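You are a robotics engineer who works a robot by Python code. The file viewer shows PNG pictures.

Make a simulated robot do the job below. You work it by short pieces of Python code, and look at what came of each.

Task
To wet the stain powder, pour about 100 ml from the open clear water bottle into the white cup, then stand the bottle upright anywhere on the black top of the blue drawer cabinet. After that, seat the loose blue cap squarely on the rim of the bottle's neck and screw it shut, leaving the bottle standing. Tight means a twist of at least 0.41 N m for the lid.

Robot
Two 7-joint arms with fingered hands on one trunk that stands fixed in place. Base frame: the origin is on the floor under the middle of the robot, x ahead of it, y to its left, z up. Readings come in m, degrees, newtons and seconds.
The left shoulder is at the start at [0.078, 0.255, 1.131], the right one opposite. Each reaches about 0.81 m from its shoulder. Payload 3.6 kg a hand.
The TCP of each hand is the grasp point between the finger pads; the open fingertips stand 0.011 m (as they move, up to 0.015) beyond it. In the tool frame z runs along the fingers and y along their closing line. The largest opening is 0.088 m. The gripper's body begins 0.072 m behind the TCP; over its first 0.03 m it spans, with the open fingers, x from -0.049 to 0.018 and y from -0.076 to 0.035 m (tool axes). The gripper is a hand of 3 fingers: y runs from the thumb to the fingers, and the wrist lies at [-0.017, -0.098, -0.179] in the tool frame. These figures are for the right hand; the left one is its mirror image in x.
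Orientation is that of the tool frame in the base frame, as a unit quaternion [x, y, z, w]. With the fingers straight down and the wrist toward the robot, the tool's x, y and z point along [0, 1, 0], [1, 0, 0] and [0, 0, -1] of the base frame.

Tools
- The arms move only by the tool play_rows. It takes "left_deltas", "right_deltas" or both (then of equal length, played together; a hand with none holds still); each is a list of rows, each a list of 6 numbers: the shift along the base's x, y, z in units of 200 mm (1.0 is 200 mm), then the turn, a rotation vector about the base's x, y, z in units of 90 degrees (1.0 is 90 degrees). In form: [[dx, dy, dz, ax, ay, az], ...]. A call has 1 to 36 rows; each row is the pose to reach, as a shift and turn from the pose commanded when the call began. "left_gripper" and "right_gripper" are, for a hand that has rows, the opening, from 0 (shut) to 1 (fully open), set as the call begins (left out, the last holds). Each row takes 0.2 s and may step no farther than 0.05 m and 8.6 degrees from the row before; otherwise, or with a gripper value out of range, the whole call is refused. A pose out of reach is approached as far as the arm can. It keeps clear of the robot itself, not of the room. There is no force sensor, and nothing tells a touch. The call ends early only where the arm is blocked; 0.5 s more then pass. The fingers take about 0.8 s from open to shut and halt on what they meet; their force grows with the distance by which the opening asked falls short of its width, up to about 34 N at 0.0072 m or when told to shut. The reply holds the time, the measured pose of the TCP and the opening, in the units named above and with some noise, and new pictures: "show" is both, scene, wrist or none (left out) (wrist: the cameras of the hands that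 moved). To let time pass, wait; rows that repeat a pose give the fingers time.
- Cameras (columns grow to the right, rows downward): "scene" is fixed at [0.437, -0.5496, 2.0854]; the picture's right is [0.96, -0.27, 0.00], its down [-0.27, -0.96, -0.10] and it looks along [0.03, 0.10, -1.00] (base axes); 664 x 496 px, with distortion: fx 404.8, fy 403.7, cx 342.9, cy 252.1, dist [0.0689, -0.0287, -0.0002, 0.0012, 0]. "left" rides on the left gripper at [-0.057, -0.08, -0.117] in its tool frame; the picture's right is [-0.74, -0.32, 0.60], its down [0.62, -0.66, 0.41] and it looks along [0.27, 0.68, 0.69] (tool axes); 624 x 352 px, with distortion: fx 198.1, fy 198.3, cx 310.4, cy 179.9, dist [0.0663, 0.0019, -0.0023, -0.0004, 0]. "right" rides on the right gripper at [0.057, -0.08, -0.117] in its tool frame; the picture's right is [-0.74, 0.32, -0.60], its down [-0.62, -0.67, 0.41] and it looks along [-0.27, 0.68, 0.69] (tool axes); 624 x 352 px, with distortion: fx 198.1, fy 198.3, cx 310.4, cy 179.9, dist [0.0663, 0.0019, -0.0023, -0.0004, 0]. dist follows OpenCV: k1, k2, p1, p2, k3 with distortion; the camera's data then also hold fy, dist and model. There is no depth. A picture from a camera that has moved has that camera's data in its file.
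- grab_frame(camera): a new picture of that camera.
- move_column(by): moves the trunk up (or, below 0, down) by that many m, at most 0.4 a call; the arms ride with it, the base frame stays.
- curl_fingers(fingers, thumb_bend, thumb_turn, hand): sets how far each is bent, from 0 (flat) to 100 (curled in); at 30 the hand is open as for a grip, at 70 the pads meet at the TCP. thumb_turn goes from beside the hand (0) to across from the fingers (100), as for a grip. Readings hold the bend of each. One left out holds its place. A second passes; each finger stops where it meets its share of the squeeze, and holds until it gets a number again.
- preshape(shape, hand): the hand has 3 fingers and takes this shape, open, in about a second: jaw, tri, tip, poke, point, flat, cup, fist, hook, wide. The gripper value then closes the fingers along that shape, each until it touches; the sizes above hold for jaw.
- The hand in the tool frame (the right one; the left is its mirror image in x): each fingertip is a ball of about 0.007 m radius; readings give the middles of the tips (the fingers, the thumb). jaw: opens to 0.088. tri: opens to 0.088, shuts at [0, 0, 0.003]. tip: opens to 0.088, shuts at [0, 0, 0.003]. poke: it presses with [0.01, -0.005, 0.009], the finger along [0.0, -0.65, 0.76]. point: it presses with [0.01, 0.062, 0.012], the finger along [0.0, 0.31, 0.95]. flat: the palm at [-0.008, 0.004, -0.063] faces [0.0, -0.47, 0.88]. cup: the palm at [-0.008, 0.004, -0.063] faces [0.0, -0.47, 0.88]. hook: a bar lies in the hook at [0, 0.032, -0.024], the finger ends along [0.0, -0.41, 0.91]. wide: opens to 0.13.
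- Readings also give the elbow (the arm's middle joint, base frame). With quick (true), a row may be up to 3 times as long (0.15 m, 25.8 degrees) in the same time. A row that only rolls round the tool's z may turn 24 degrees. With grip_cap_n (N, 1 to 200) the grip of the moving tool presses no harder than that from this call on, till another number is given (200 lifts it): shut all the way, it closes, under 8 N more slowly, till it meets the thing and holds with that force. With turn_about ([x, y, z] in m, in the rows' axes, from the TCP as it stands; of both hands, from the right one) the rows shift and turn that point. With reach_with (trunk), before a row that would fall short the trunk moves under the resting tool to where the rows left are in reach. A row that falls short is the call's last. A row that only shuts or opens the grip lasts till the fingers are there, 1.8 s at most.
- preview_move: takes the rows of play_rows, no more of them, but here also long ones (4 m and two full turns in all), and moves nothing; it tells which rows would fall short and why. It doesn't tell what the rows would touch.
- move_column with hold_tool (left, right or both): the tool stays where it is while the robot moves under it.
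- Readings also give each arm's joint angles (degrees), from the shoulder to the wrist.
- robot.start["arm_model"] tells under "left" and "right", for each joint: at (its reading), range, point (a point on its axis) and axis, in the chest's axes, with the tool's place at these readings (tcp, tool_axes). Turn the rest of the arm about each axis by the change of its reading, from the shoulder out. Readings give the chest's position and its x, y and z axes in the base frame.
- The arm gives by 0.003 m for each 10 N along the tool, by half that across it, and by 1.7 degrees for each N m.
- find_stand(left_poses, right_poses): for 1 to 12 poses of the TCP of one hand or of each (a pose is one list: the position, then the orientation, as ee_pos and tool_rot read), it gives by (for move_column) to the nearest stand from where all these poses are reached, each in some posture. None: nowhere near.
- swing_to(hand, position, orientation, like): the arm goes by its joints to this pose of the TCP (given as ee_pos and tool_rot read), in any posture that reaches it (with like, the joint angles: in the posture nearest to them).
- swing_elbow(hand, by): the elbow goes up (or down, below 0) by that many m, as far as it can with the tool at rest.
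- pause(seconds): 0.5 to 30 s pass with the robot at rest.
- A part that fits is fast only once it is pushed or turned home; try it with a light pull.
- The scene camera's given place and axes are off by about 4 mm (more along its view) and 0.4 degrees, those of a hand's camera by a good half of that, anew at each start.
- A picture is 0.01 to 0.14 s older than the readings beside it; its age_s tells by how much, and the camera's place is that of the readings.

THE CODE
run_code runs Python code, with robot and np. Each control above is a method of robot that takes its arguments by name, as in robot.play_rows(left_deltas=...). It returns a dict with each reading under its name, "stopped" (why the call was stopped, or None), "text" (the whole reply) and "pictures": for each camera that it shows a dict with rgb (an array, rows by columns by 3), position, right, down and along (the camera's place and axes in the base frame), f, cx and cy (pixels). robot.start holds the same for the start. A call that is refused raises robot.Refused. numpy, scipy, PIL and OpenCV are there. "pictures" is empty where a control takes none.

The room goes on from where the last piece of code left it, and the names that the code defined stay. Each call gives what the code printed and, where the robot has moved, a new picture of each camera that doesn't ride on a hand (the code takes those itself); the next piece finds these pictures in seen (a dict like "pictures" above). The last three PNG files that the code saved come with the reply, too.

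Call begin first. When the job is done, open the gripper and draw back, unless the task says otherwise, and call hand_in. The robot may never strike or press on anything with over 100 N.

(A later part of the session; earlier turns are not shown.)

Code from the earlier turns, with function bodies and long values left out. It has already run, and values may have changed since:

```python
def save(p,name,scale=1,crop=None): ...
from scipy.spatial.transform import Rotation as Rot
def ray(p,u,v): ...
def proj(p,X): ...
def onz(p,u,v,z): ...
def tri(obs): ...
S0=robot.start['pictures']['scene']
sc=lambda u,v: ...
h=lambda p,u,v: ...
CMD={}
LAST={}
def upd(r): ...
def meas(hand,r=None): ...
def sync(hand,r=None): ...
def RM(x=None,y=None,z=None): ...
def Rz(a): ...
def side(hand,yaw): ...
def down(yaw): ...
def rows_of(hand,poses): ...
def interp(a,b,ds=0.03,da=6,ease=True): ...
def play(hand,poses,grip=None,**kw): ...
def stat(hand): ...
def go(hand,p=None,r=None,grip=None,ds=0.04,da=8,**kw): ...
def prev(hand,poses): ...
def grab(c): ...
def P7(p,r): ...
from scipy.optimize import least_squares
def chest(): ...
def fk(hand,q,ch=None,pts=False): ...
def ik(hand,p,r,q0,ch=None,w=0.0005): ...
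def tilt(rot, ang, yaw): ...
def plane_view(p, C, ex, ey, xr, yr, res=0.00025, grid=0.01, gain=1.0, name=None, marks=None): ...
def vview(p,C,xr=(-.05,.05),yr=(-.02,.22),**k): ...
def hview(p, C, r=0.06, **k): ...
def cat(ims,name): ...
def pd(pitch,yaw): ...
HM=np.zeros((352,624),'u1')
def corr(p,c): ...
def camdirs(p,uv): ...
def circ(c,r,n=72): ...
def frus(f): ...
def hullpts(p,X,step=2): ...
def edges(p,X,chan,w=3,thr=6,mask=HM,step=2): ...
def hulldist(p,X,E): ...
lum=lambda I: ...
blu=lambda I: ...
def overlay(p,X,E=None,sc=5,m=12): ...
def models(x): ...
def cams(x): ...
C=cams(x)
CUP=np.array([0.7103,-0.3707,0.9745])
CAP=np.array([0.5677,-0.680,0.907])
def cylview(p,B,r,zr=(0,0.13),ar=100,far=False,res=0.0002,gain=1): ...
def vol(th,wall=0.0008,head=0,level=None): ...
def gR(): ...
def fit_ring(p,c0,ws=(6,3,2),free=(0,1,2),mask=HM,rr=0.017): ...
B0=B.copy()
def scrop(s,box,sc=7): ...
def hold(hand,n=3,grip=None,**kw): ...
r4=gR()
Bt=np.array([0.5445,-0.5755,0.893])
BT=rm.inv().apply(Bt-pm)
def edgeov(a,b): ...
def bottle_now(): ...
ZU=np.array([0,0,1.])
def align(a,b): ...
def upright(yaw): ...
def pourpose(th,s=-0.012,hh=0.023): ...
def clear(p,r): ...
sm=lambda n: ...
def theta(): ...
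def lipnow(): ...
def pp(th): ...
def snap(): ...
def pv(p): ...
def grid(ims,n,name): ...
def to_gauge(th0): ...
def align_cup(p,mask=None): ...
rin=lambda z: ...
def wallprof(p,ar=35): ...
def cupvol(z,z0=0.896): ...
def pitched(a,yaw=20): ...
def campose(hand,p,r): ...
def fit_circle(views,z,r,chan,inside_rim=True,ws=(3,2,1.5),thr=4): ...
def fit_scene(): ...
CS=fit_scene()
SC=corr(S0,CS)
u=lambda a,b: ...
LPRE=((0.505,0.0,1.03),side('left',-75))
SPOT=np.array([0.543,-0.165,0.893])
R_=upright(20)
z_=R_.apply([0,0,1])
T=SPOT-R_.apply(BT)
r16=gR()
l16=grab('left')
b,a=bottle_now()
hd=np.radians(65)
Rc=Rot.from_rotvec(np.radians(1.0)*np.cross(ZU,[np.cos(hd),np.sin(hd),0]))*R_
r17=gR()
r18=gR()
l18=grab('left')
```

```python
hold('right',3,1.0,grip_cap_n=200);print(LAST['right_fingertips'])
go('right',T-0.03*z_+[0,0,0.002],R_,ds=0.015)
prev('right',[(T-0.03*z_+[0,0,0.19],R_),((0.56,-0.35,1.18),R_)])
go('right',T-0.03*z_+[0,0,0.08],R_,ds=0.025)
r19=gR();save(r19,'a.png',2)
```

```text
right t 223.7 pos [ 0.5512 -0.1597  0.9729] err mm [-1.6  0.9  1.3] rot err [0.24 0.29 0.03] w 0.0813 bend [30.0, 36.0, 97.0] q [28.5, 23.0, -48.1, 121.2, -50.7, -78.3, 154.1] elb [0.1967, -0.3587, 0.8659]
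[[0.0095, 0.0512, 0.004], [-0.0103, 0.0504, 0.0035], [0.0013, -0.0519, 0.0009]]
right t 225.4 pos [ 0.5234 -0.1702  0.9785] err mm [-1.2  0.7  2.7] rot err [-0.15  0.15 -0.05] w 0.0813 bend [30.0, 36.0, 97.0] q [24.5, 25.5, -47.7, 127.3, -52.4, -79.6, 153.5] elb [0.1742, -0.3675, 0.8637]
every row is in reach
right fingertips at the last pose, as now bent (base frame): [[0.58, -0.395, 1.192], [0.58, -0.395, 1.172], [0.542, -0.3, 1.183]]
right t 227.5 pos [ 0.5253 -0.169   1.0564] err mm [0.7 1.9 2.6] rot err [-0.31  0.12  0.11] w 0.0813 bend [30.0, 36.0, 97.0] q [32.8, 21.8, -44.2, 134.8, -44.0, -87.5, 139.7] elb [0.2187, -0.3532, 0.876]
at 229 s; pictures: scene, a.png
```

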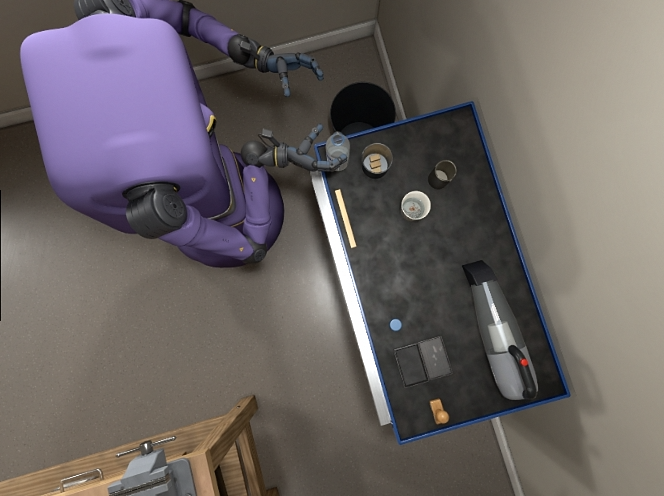

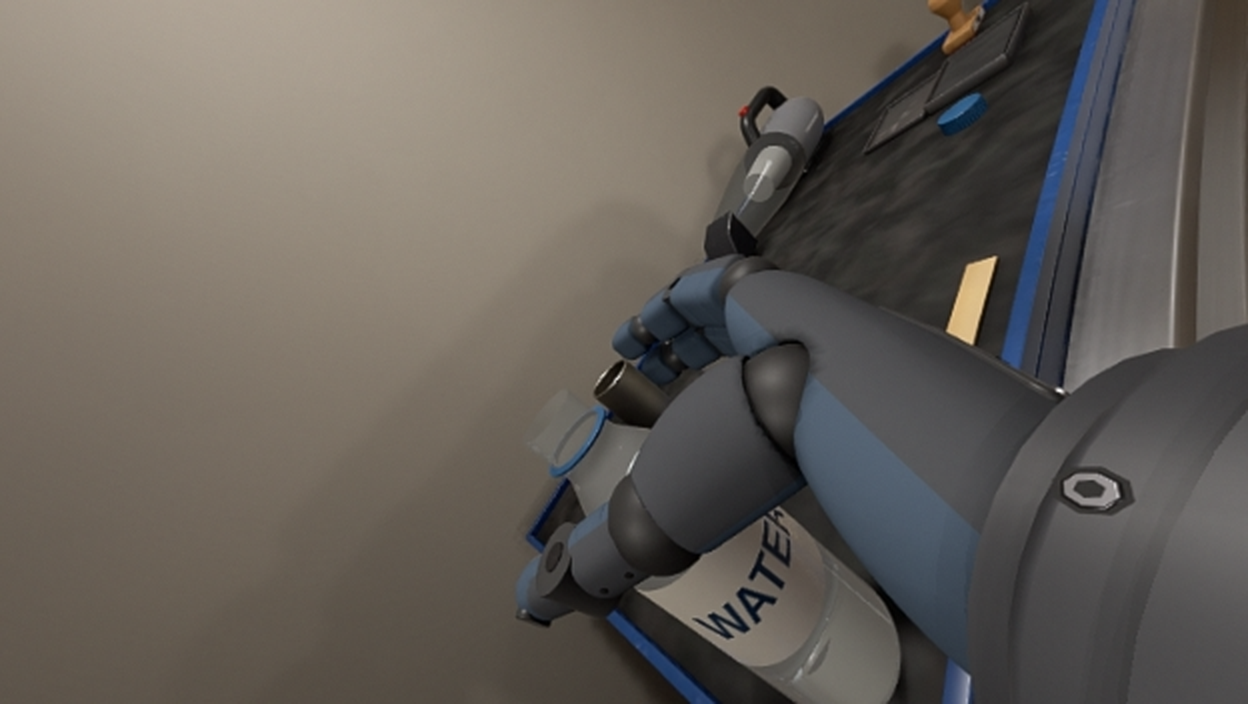

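```python
go('right',T-0.03*z_+[0,0,0.19],R_,ds=0.03)
go('right',(0.55,-0.42,1.17),side('right',10))
go('right',(0.55,-0.66,1.08),down(0))
upd(robot.preshape(shape='jaw',hand='right'));stat('right');print(LAST['right_fingertips'])
r20=gR();save(r20,'a.png',2)
```

```text
right t 232.2 pos [ 0.5229 -0.1696  1.166 ] err mm [-1.7  1.3  2.2] rot err [-0.31  0.12 -0.05] w 0.0813 bend [30.0, 36.0, 97.0] q [50.2, 14.2, -38.0, 138.4, -33.2, -101.3, 123.4] elb [0.2989, -0.3156, 0.9239]
right t 235.5 pos [ 0.5494 -0.4191  1.172 ] err mm [-0.6  0.9  2. ] rot err [-0.18  0.23  0.06] w 0.0813 bend [30.0, 36.0, 97.0] q [33.0, 41.1, 2.4, 132.9, -3.9, -78.3, 126.2] elb [0.2003, -0.4584, 0.9366]
right t 240.8 pos [ 0.5487 -0.6603  1.082 ] err mm [-1.3 -0.3  2. ] rot err [-0.08 -0.08 -0.  ] w 0.0813 bend [30.0, 36.0, 97.0] q [-34.2, 117.4, 30.6, 46.7, 132.6, -59.7, -30.4] elb [0.2008, -0.5235, 1.2354]
right t 242.1 pos [ 0.5493 -0.6594  1.0813] err mm [-0.7  0.6  1.3] rot err [-0.08 -0.08 -0.  ] w 0.0813 bend [30.0, 36.0, 97.0] q [-34.1, 117.3, 30.5, 46.9, 132.5, -59.5, -30.3] elb [0.2008, -0.5235, 1.2354]
[[0.0095, 0.0512, 0.004], [-0.0103, 0.0504, 0.0035], [0.0013, -0.0519, 0.0009]]
at 243 s; pictures: scene, a.png
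```

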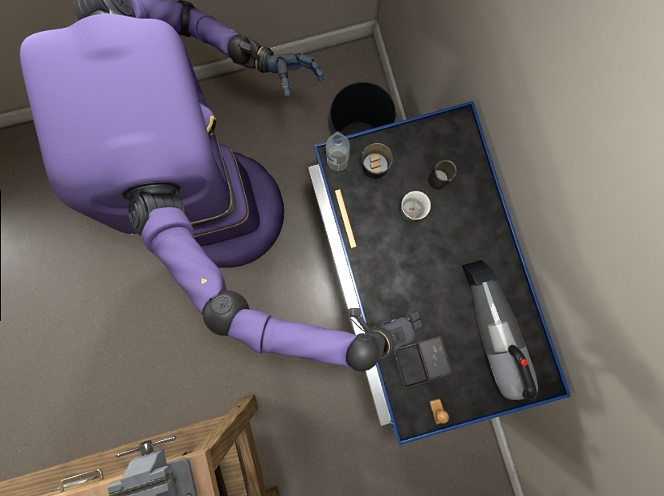

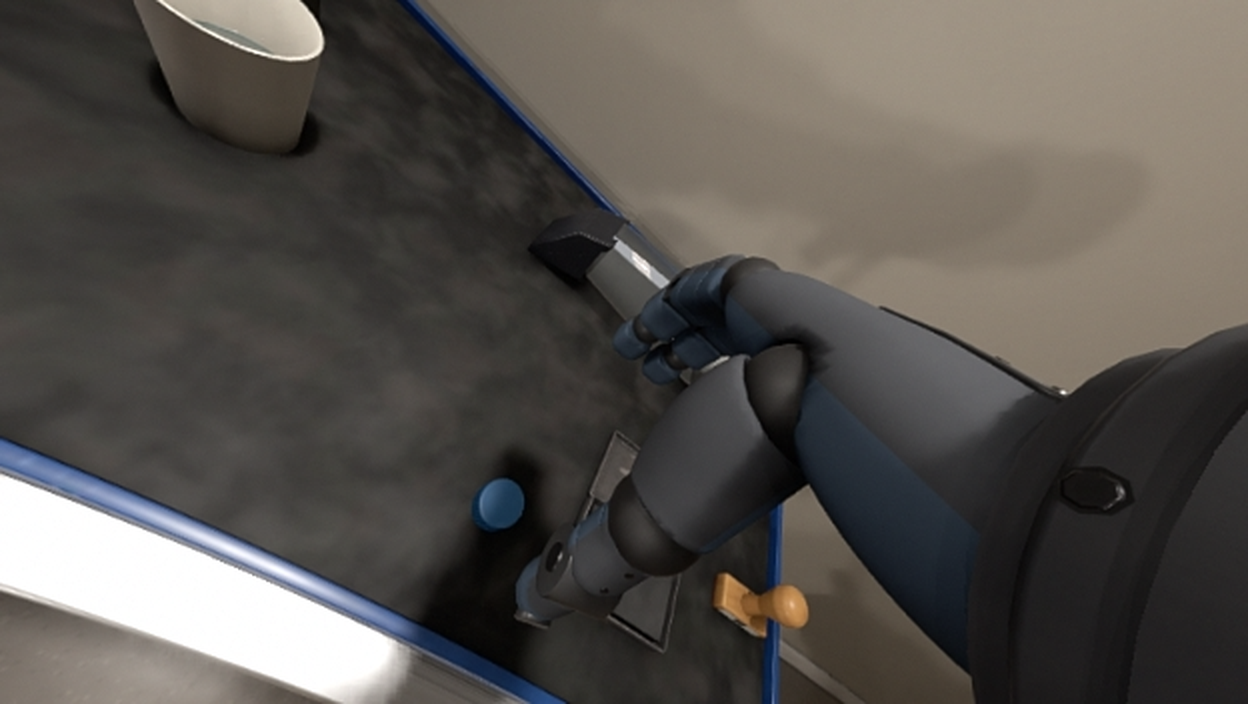

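```python
def fs(hand='right'): print(LAST[hand+'_shape'],LAST[hand+'_grip_width'],LAST[hand+'_bend'],LAST[hand+'_fingertips'])
upd(robot.curl_fingers(fingers=10,thumb_bend=0,hand='right'));fs()
upd(robot.preshape(shape='jaw',hand='right'));fs()
for g in(0.6,0.38,0.0,1.0):
    play('right',[CMD['right']]*5,g);fs()
```

```text
fingers 0.1307 [10.0, 1.0, 98.0] [[0.0105, 0.0775, -0.0086], [-0.0096, 0.0784, -0.0081], [-0.002, -0.0672, -0.0072]]
jaw 0.0876 [30.0, 27.0, 97.0] [[0.011, 0.0515, 0.003], [-0.0095, 0.0528, 0.0026], [0.0004, -0.0516, 0.001]]
jaw 0.0513 [46.0, 47.0, 100.0] [[0.01, 0.033, 0.0025], [-0.0102, 0.0334, 0.0036], [-0.0001, -0.034, 0.0022]]
jaw 0.0344 [55.0, 53.0, 100.0] [[0.01, 0.0242, 0.0029], [-0.0104, 0.0237, 0.0028], [-0.0003, -0.0247, 0.0021]]
jaw 0.0001 [73.0, 76.0, 100.0] [[0.0106, 0.0, 0.0019], [-0.0102, 0.0, 0.0016], [0.0004, -0.0013, 0.0003]]
jaw 0.0834 [30.0, 33.0, 97.0] [[0.0095, 0.0514, 0.0026], [-0.0104, 0.0513, 0.0029], [0.0001, -0.0508, 0.0008]]
at 261 s; pictures: scene
```

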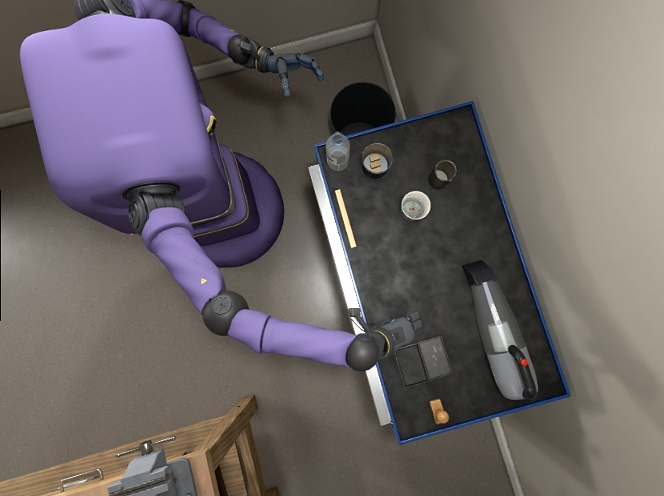

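```python
CV=[]
for p_,r_ in[((0.50,-0.70,0.98),pd(75,0)),((0.545,-0.72,0.975),down(0)),((0.59,-0.70,0.975),down(-30)),((0.5677,-0.680,0.96),down(0))]:
    go('right',p_,r_);upd(robot.pause(seconds=0.5));CV.append(gR())
def capchan(I): return (I[...,2]-I[...,0])/(I.sum(2)+40)*300
def fit_cap(views,y,ws=(5,3,2),free=range(5),mask=HM):
    y=np.array(y,float);free=list(free);mod=lambda y:frus([y[0],y[1],y[2],y[3],y[4],y[4]])
    for w in ws:
        Es=[edges(p,mod(y),capchan,w,8,mask,1) for p in views]
        def f(v):
            d=y.copy();d[free]=v;return np.concatenate([hulldist(p,mod(d),E)/.4 for p,E in zip(views,Es) if len(E)])
        y[free]=least_squares(f,y[free],loss='soft_l1',x_scale=.001).x
    return y,[overlay(p,mod(y),E,sc=6) for p,E in zip(views,Es)]
y,Is=fit_cap(CV+[r20],[0.5677,-0.680,0.891,0.907,0.0166]);print(y.round(4));cat(Is,'a.png');save(CV[-1],'b.png',2)
```

```text
right t 262.0 pos [ 0.497  -0.6995  0.9817] err mm [-3.   0.5  1.7] rot err [-0.14 -0.11 -0.18] w 0.0834 bend [30.0, 33.0, 97.0] q [-21.5, 89.9, 28.7, 65.2, 119.3, -43.1, -37.8] elb [0.1053, -0.5657, 1.1368]
right t 263.8 pos [ 0.5432 -0.718   0.9776] err mm [-1.8  2.   2.6] rot err [-0.16  0.    0.16] w 0.0834 bend [30.0, 33.0, 97.0] q [-67.3, 121.9, 36.6, 17.4, 161.0, -61.4, -54.6] elb [0.2548, -0.5095, 1.1581]
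right t 265.8 pos [ 0.5903 -0.7001  0.9752] err mm [ 0.3 -0.1  0.2] rot err [0.26 0.02 0.  ] w 0.0834 bend [30.0, 33.0, 97.0] q [-52.2, 126.9, 16.0, 40.0, 142.1, -38.9, -2.1] elb [0.2582, -0.5011, 1.2041]
right t 267.9 pos [ 0.5675 -0.6788  0.9618] err mm [-0.2  1.2  1.8] rot err [-0.24 -0.08 -0.08] w 0.0834 bend [30.0, 33.0, 97.0] q [-57.9, 118.5, 35.6, 37.8, 148.4, -49.5, -43.4] elb [0.2366, -0.5206, 1.1776]
[ 0.5696 -0.6811  0.8932  0.9063  0.0177]
at 268 s; pictures: scene, a.png, b.png
```

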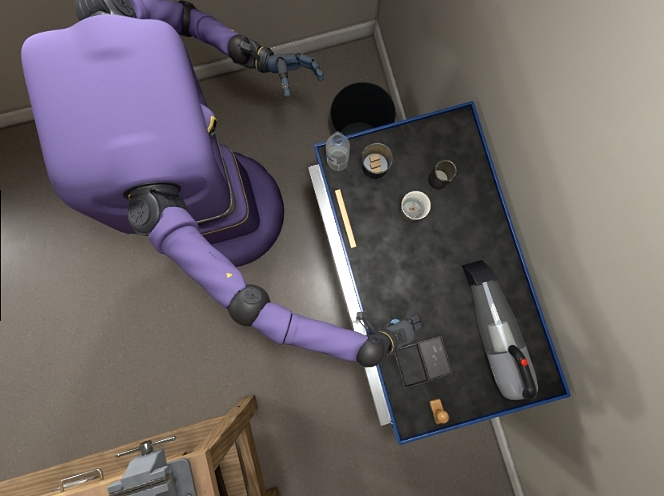

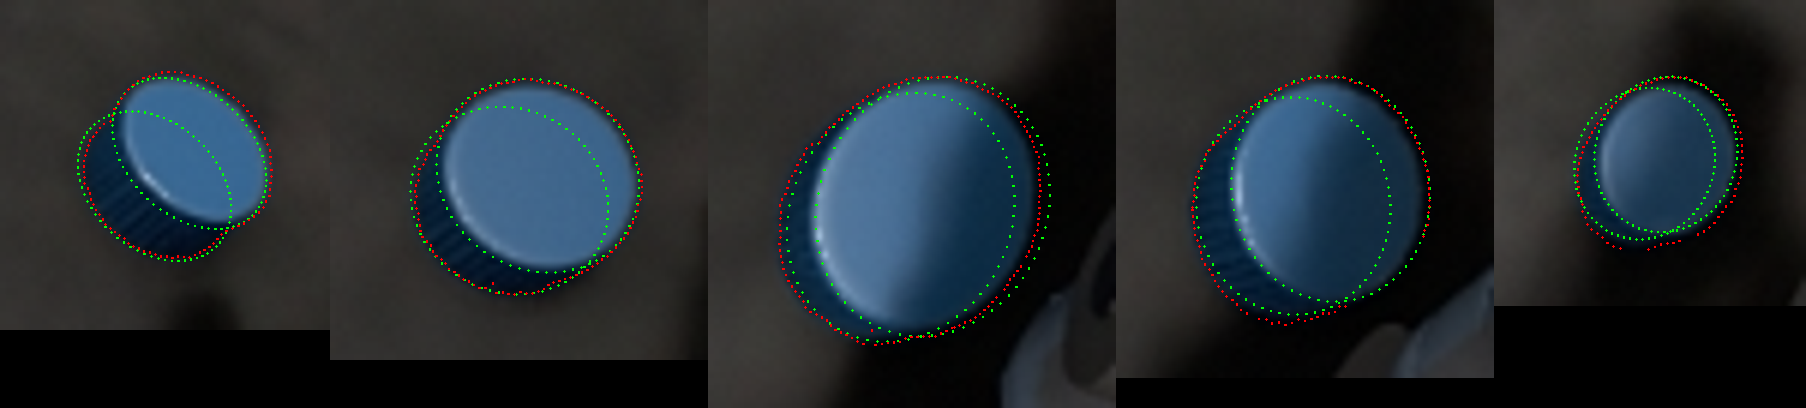

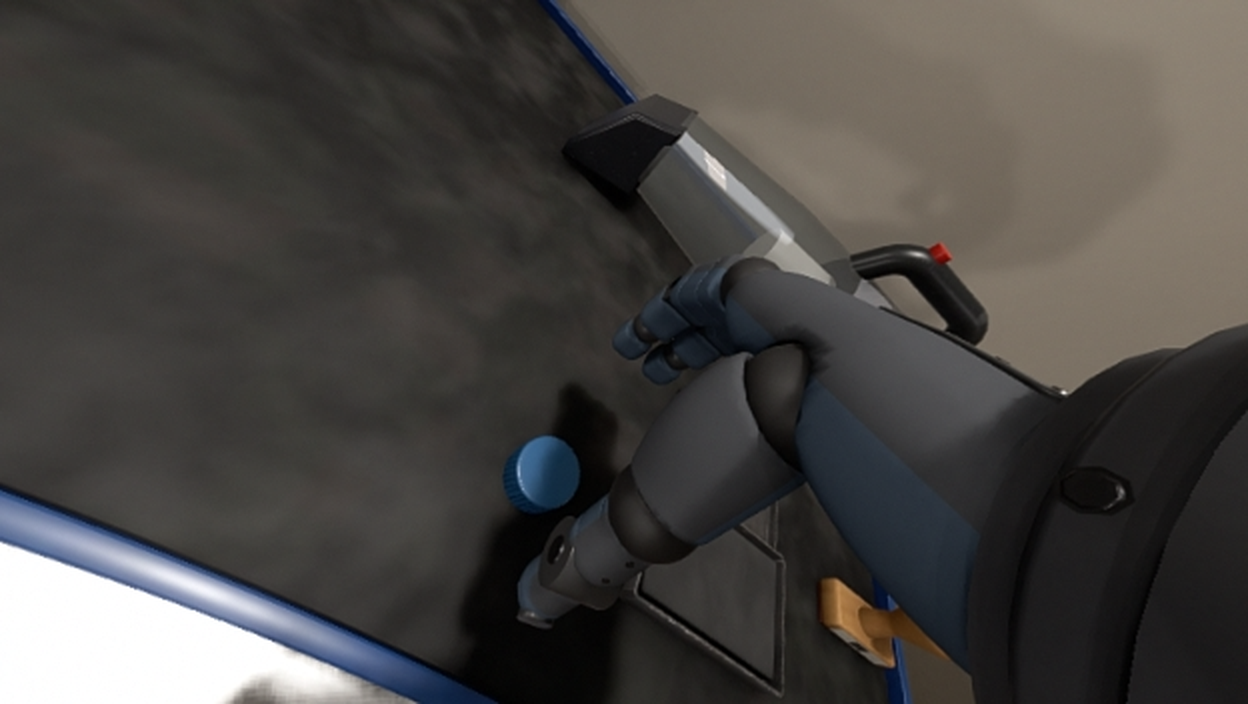

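```python
CAP=np.array([0.569,-0.6807,0.9065]);RC=down(-20)
def servo(hand,p,r,n=2,tol=0.0005,**kw):
    for i in range(n):
        ms=[]
        for k in range(2): upd(robot.pause(seconds=0.5));ms.append(meas(hand)[0])
        e=np.array(p)-np.mean(ms,0)
        if np.linalg.norm(e)<tol: break
        play(hand,[(CMD[hand][0]+e,r)]*2,**kw)
    stat(hand)
go('right',(CAP[0],CAP[1],0.94),RC,grip=0.65)
go('right',(CAP[0],CAP[1],0.912),RC,ds=0.01)
servo('right',(CAP[0],CAP[1],0.912),RC)
r21=gR();y,Is=fit_cap([r21],[CAP[0],CAP[1],0.892,0.9065,0.0173],free=(0,1),mask=None);print(y.round(4))
fs();cat([Is[0],scrop(r21,(200,120,400,320),4)],'a.png')
```

```text
right t 269.6 pos [ 0.5663 -0.6791  0.94  ] err mm [-2.7  1.6  0. ] rot err [ 0.09  0.07 -0.04] w 0.0565 bend [44.0, 44.0, 99.0] q [-47.2, 119.4, 17.8, 53.2, 136.0, -33.0, -9.2] elb [0.2214, -0.5206, 1.2018]
right t 270.8 pos [ 0.5676 -0.6786  0.9129] err mm [-1.4  2.1  0.9] rot err [0.09 0.07 0.21] w 0.057 bend [44.0, 44.0, 99.0] q [-52.5, 119.0, 20.5, 52.4, 137.2, -30.3, -10.5] elb [0.2284, -0.5227, 1.1903]
right t 274.1 pos [ 0.569  -0.6825  0.9106] err mm [-1.7  0.3  1.2] rot err [0.09 0.07 0.21] w 0.057 bend [44.0, 44.0, 99.0] q [-54.5, 119.2, 22.1, 50.6, 138.2, -30.9, -11.8] elb [0.2327, -0.5243, 1.1854]
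[ 0.569  -0.6812  0.892   0.9065  0.0173]
jaw 0.057 [44.0, 44.0, 99.0] [[0.0096, 0.0364, 0.0042], [-0.0104, 0.0364, 0.0046], [-0.0002, -0.0358, 0.0039]]
at 274 s; pictures: scene, a.png
```

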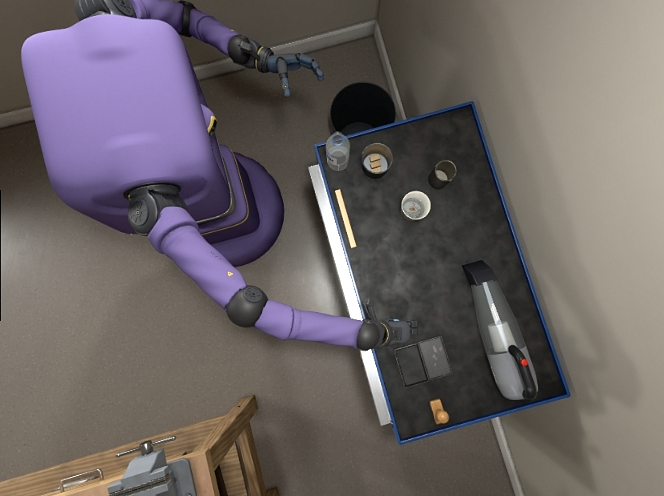

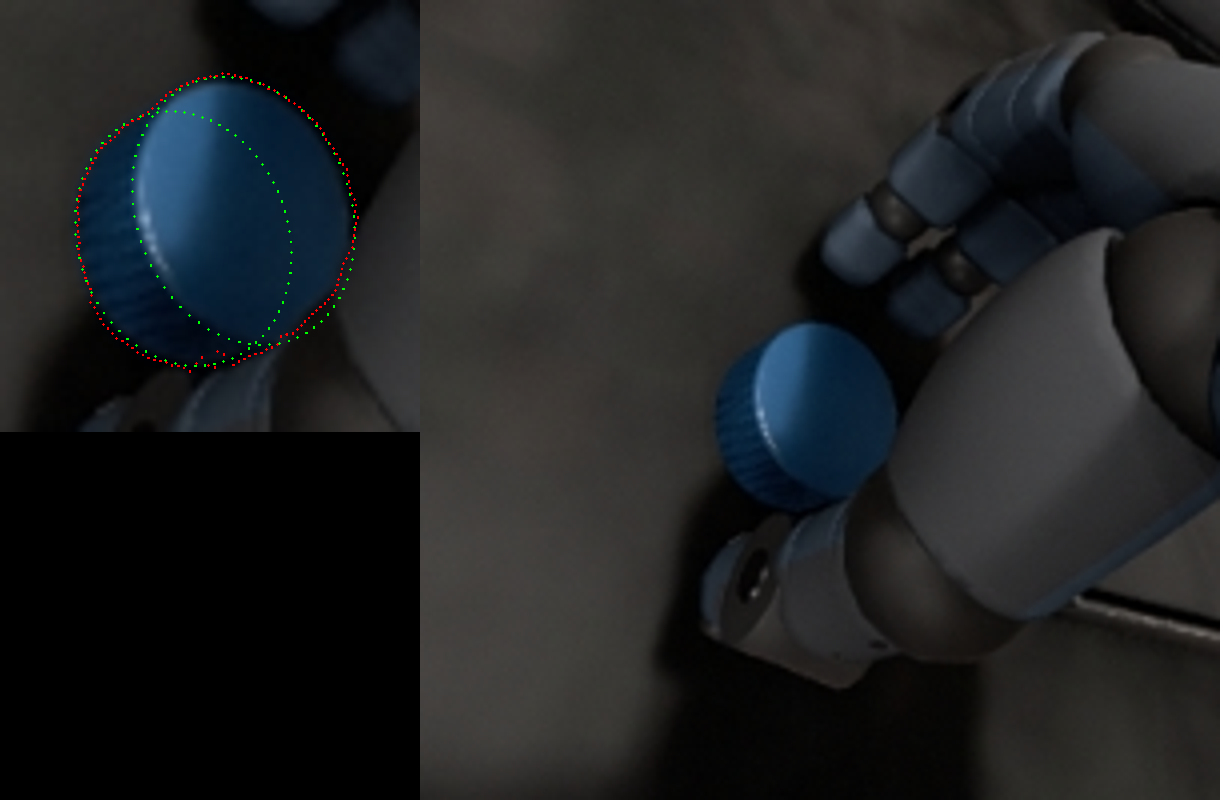

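```python
go('right',CMD['right'][0]+[0,0.0008,-0.0068],RC,ds=0.004)
hold('right',3,0.45)
hold('right',3,0.0,grip_cap_n=6);fs()
hold('right',3,0.0,grip_cap_n=18);fs()
r22=gR();P22=meas('right')
go('right',CMD['right'][0]+[0,0,0.04],RC,ds=0.015);fs()
r23=gR()
cat([scrop(r22,(220,140,380,300),5),scrop(r23,(220,140,380,300),5)],'a.png')
```

```text
right t 274.9 pos [ 0.5697 -0.6793  0.9039] err mm [-1.   2.7  1.3] rot err [ 0.16 -0.03  0.21] w 0.057 bend [44.0, 44.0, 99.0] q [-55.2, 119.2, 22.2, 51.2, 138.2, -29.8, -11.5] elb [0.2322, -0.522, 1.1838]
right t 276.4 pos [ 0.5697 -0.6794  0.904 ] err mm [-1.   2.6  1.4] rot err [0.09 0.07 0.21] w 0.0387 bend [53.0, 52.0, 100.0] q [-55.2, 119.2, 22.2, 51.2, 138.2, -29.8, -11.5] elb [0.2322, -0.522, 1.1838]
right t 277.7 pos [ 0.5696 -0.6794  0.904 ] err mm [-1.1  2.6  1.4] rot err [0.09 0.07 0.21] w 0.0289 bend [58.0, 56.0, 100.0] q [-55.2, 119.2, 22.2, 51.2, 138.2, -29.9, -11.6] elb [0.2322, -0.522, 1.1838]
jaw 0.0289 [58.0, 56.0, 100.0] [[0.0107, 0.0196, 0.0041], [-0.0096, 0.0197, 0.004], [-0.0003, -0.0246, 0.0022]]
right t 278.5 pos [ 0.5696 -0.6794  0.9039] err mm [-1.1  2.6  1.3] rot err [0.09 0.07 0.21] w 0.026 bend [60.0, 58.0, 100.0] q [-55.2, 119.2, 22.2, 51.2, 138.2, -29.8, -11.5] elb [0.2322, -0.522, 1.1838]
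jaw 0.026 [60.0, 58.0, 100.0] [[0.0106, 0.0188, 0.0039], [-0.0105, 0.0188, 0.0028], [0.0011, -0.0226, 0.002]]
right t 279.8 pos [ 0.5692 -0.6803  0.9424] err mm [-1.5  1.7 -0.2] rot err [0.09 0.07 0.21] w 0.0259 bend [60.0, 58.0, 100.0] q [-48.0, 119.2, 19.7, 52.1, 135.0, -34.1, -9.3] elb [0.2275, -0.5228, 1.2018]
jaw 0.0259 [60.0, 58.0, 100.0] [[0.0106, 0.0188, 0.0039], [-0.0105, 0.0188, 0.0028], [0.0011, -0.0226, 0.002]]
at 280 s; pictures: scene, a.png
```

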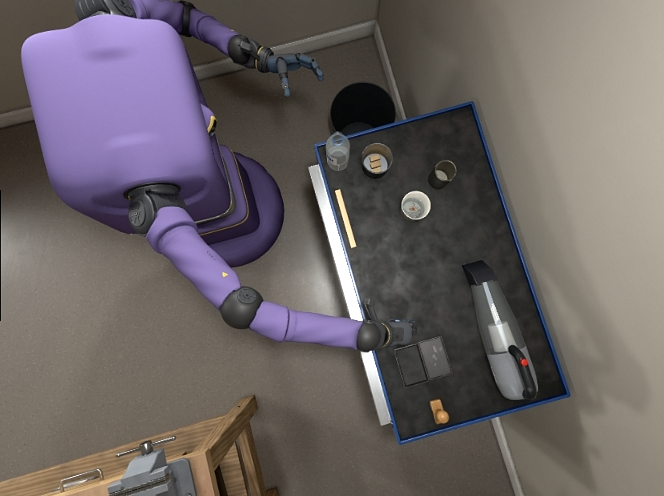

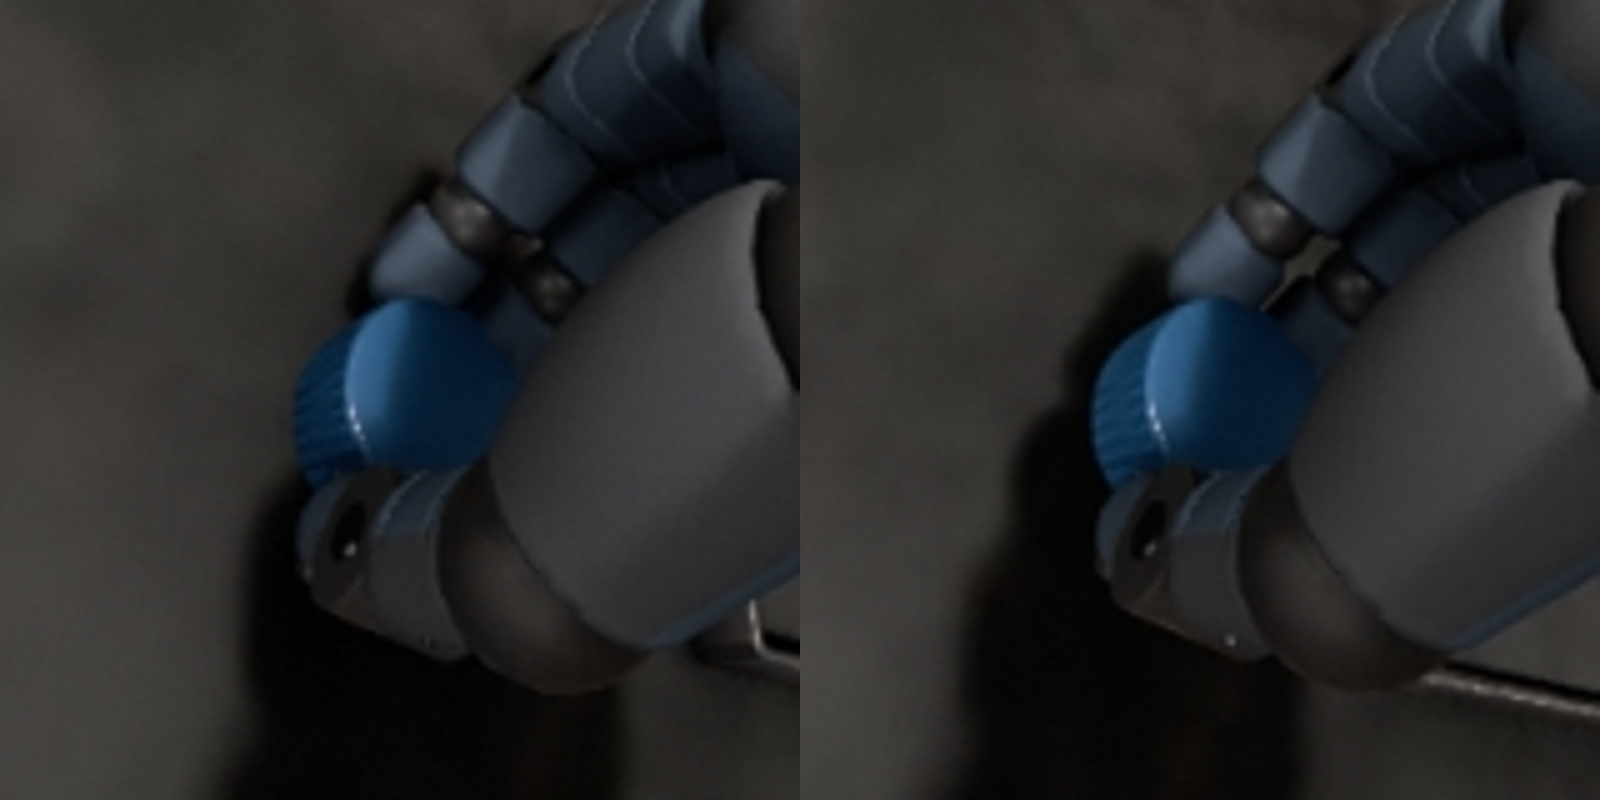

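```python
go('right',(0.56,-0.62,1.12),down(0))
RL=side('left',-75);zl=RL.apply([0,0,1]);GL=SPOT+[0,0,0.095]+0.010*zl
go('left',GL-0.08*zl,RL);upd(robot.pause(seconds=0.5));l24=grab('left')
go('left',GL,RL,ds=0.015);upd(robot.pause(seconds=0.5));l25=grab('left');s25=grab('scene')
cat([vview(l24,SPOT,yr=(-.04,.21)),vview(l25,SPOT,yr=(-.04,.21)),scrop(s25,(290,95,400,200),9)],'a.png');fs('left')
```

```text
right t 281.8 pos [ 0.5591 -0.6183  1.1231] err mm [-0.9  1.7  3.1] rot err [0.08 0.08 0.  ] w 0.0259 bend [60.0, 58.0, 100.0] q [-25.6, 122.7, 22.2, 53.0, 134.8, -59.1, -23.5] elb [0.1974, -0.5116, 1.2734]
left t 283.1 pos [ 0.5201 -0.0958  0.9906] err mm [-4.8  1.6  2.6] rot err [-0.03 -0.18 -0.  ] w 0.0878 bend [30.0, 30.0, 97.0] q [33.0, 6.8, -48.2, 108.7, -10.8, -33.5, 121.4] elb [0.2232, 0.2678, 0.8602]
left t 285.7 pos [ 0.5427 -0.1722  0.9894] err mm [-2.9  2.5  1.4] rot err [-0.03 -0.18 -0.  ] w 0.0878 bend [30.0, 30.0, 97.0] q [40.9, -3.3, -54.4, 93.1, -21.7, -32.6, 132.9] elb [0.2556, 0.2124, 0.882]
jaw 0.0878 [30.0, 30.0, 97.0] [[-0.0102, 0.0515, 0.0029], [0.0092, 0.0507, 0.0034], [0.0005, -0.0517, 0.0009]]
at 286 s; pictures: scene, a.png
```

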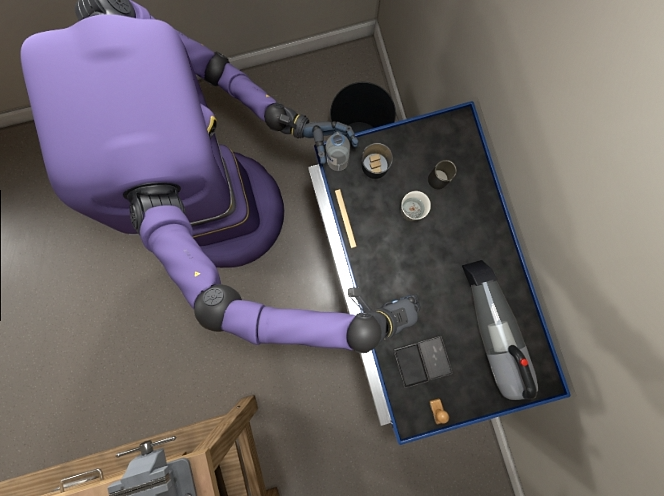

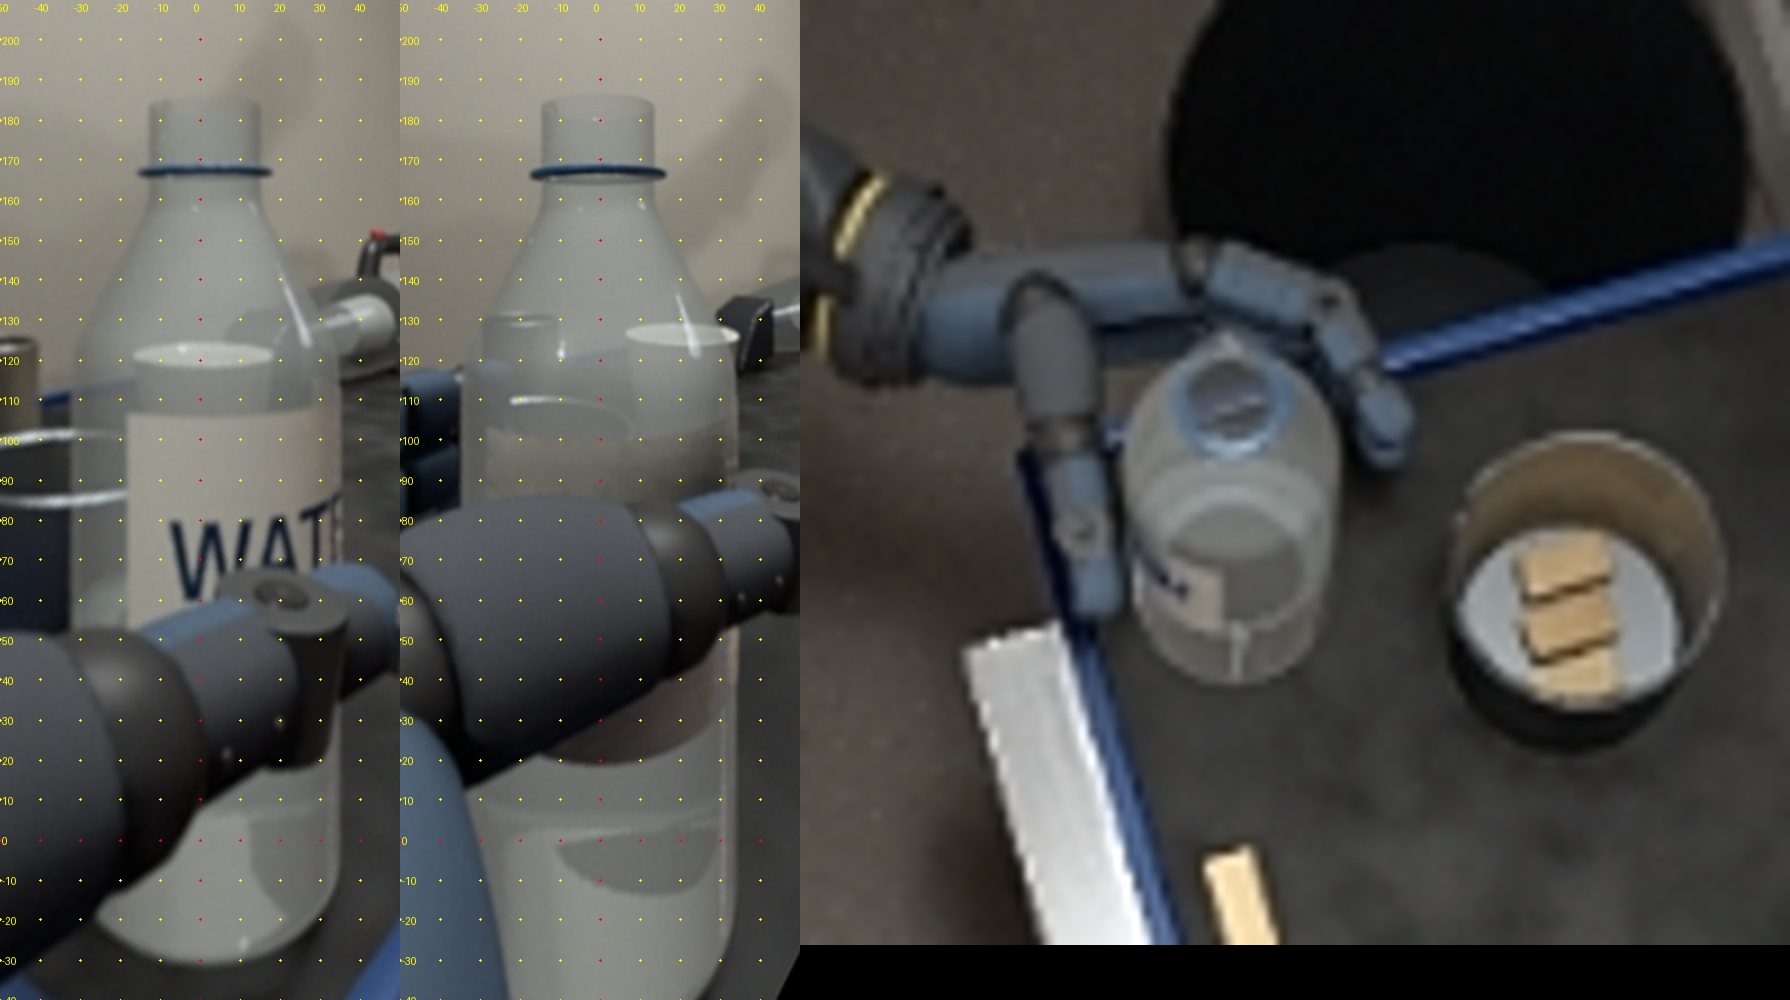

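```python
go('left',GL+[0.002,-0.0025,-0.001],RL)
hold('left',4,0.0,grip_cap_n=6);fs('left')
hold('left',4,0.0,grip_cap_n=200);fs('left')
upd(robot.pause(seconds=1));l26=grab('left');s26=grab('scene')
cat([vview(l25,SPOT,yr=(-.04,.21)),vview(l26,SPOT,yr=(-.04,.21)),scrop(s26,(290,95,400,200),9)],'a.png')
NK=np.array([0.543,-0.165,1.0785])
prev('right',[((0.55,-0.4,1.14),down(50)),(NK+[0,0,.05],down(100)),(NK+[0,0,.0],down(100))]+[(NK,down(y)) for y in(80,60,40,20,0,-20,-40)])
```

```text
left t 286.7 pos [ 0.5447 -0.1737  0.9883] err mm [-2.9  3.5  1.3] rot err [ 0.06 -0.05 -0.  ] w 0.0878 bend [30.0, 30.0, 97.0] q [42.0, -3.1, -55.3, 92.2, -22.5, -32.6, 135.0] elb [0.2607, 0.2134, 0.8871]
left t 288.8 pos [ 0.5443 -0.1736  0.9886] err mm [-3.3  3.6  1.6] rot err [-0.03 -0.18 -0.  ] w 0.0588 bend [44.0, 43.0, 99.0] q [41.9, -3.1, -55.3, 92.2, -22.5, -32.6, 134.9] elb [0.2607, 0.2134, 0.8871]
jaw 0.0588 [44.0, 43.0, 99.0] [[-0.0108, 0.036, 0.0037], [0.0105, 0.0365, 0.0045], [0.0, -0.0384, 0.0031]]
left t 289.7 pos [ 0.5444 -0.1736  0.9886] err mm [-3.2  3.6  1.6] rot err [ 0.06 -0.05 -0.  ] w 0.0504 bend [45.0, 50.0, 99.0] q [41.9, -3.2, -55.3, 92.2, -22.5, -32.6, 134.9] elb [0.2607, 0.2134, 0.8871]
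jaw 0.0504 [45.0, 50.0, 99.0] [[-0.0103, 0.0342, 0.0043], [0.0096, 0.0345, 0.0044], [-0.0012, -0.0317, 0.0023]]
right hand would fall short: row 10 (row 10: joint 1, 2 at its end (1 is at the shoulder); short by 0.002 m and 13.0 degrees; another posture of the arm reaches the last pose; with reach_with the robot looks for a place from which the rows are in reach)
right fingertips at the last pose, as now bent (base frame): [[0.562, -0.168, 1.077], [0.549, -0.183, 1.077], [0.526, -0.149, 1.078]]
at 291 s; pictures: scene, a.png
```

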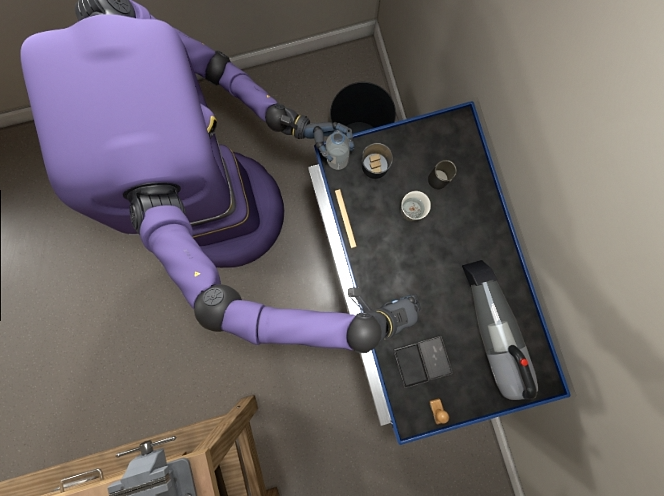

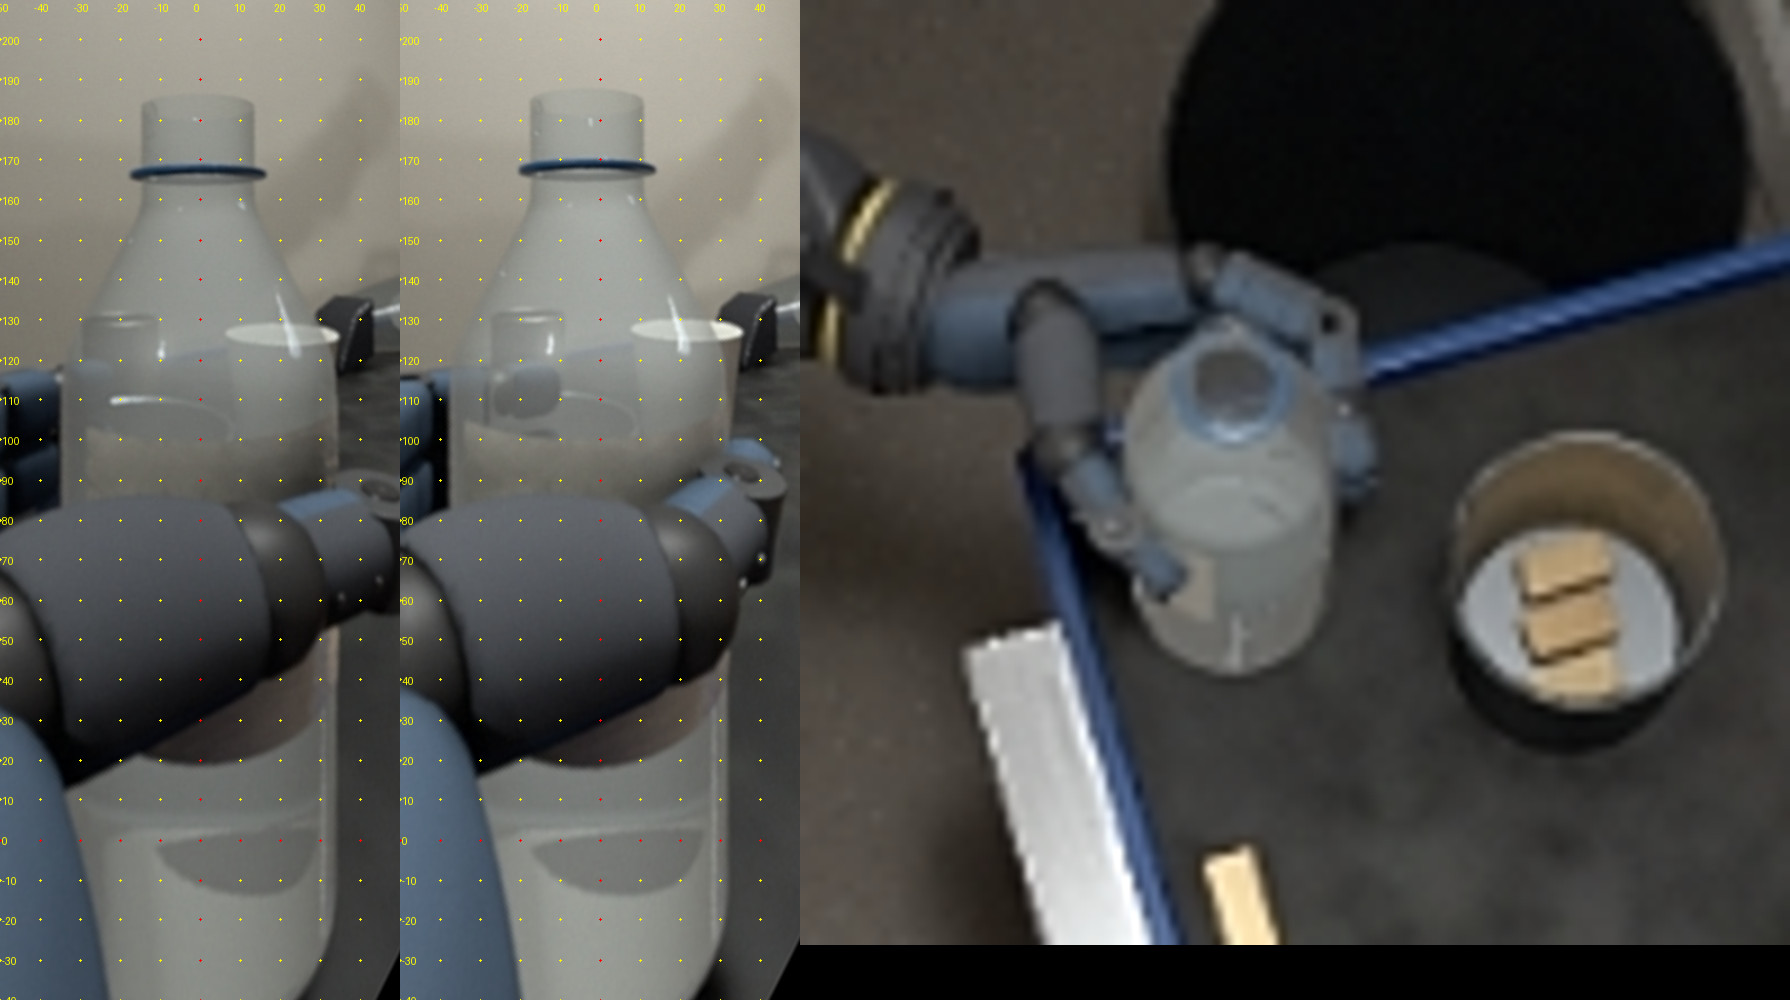

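```python
NK=np.array([0.5445,-0.1625,1.0785])
go('right',(0.55,-0.40,1.15),down(50))
go('right',(0.545,-0.22,1.14),down(95));upd(robot.pause(seconds=0.5));r27=gR()
go('right',NK+[0,0,0.04],down(95),ds=0.02);upd(robot.pause(seconds=1));stat('right');stat('left')
r28=gR();l28=grab('left');fs()
save(r28,'b.png',2);save(l28,'c.png',2)
cat([vview(l28,NK,xr=(-.04,.04),yr=(-.04,.07),res=0.000125),vview(r28,NK,xr=(-.04,.04),yr=(-.04,.07),res=0.000125,gain=1.3)],'a.png')
```

```text
right t 293.2 pos [ 0.5488 -0.3979  1.151 ] err mm [-1.2  2.1  1. ] rot err [ 0.18 -0.19 -0.13] w 0.0247 bend [60.0, 59.0, 100.0] q [-25.4, 126.7, 37.5, 74.1, 145.3, -68.5, -46.3] elb [0.2062, -0.4951, 1.2893]
right t 295.4 pos [ 0.5432 -0.2179  1.1416] err mm [-1.8  2.1  1.6] rot err [ 0.45  0.25 -0.19] w 0.0247 bend [60.0, 59.0, 100.0] q [-49.7, 141.7, 69.5, 69.7, 146.9, -83.1, -65.5] elb [0.3024, -0.4242, 1.2687]
right t 297.5 pos [ 0.5422 -0.1603  1.1215] err mm [-2.3  2.2  3. ] rot err [ 0.23 -0.1  -0.19] w 0.0247 bend [60.0, 59.0, 100.0] q [-51.3, 146.2, 69.5, 74.2, 146.4, -74.9, -61.2] elb [0.3168, -0.4033, 1.2684]
right t 298.5 pos [ 0.5422 -0.1605  1.1216] err mm [-2.3  2.   3.1] rot err [ 0.23 -0.1  -0.19] w 0.0247 bend [60.0, 59.0, 100.0] q [-51.3, 146.1, 69.5, 74.2, 146.4, -74.9, -61.2] elb [0.3168, -0.4033, 1.2684]
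left t 298.5 pos [ 0.5445 -0.1736  0.9887] err mm [-3.1  3.6  1.7] rot err [-0.03 -0.18 -0.  ] w 0.0488 bend [45.0, 50.0, 100.0] q [41.8, -3.3, -55.3, 92.0, -22.7, -32.4, 135.0] elb [0.2614, 0.2145, 0.8881]
jaw 0.0247 [60.0, 59.0, 100.0] [[0.0101, 0.0177, 0.0027], [-0.01, 0.0181, 0.0031], [0.0, -0.0224, 0.0023]]
at 299 s; pictures: scene, b.png, c.png, a.png
```

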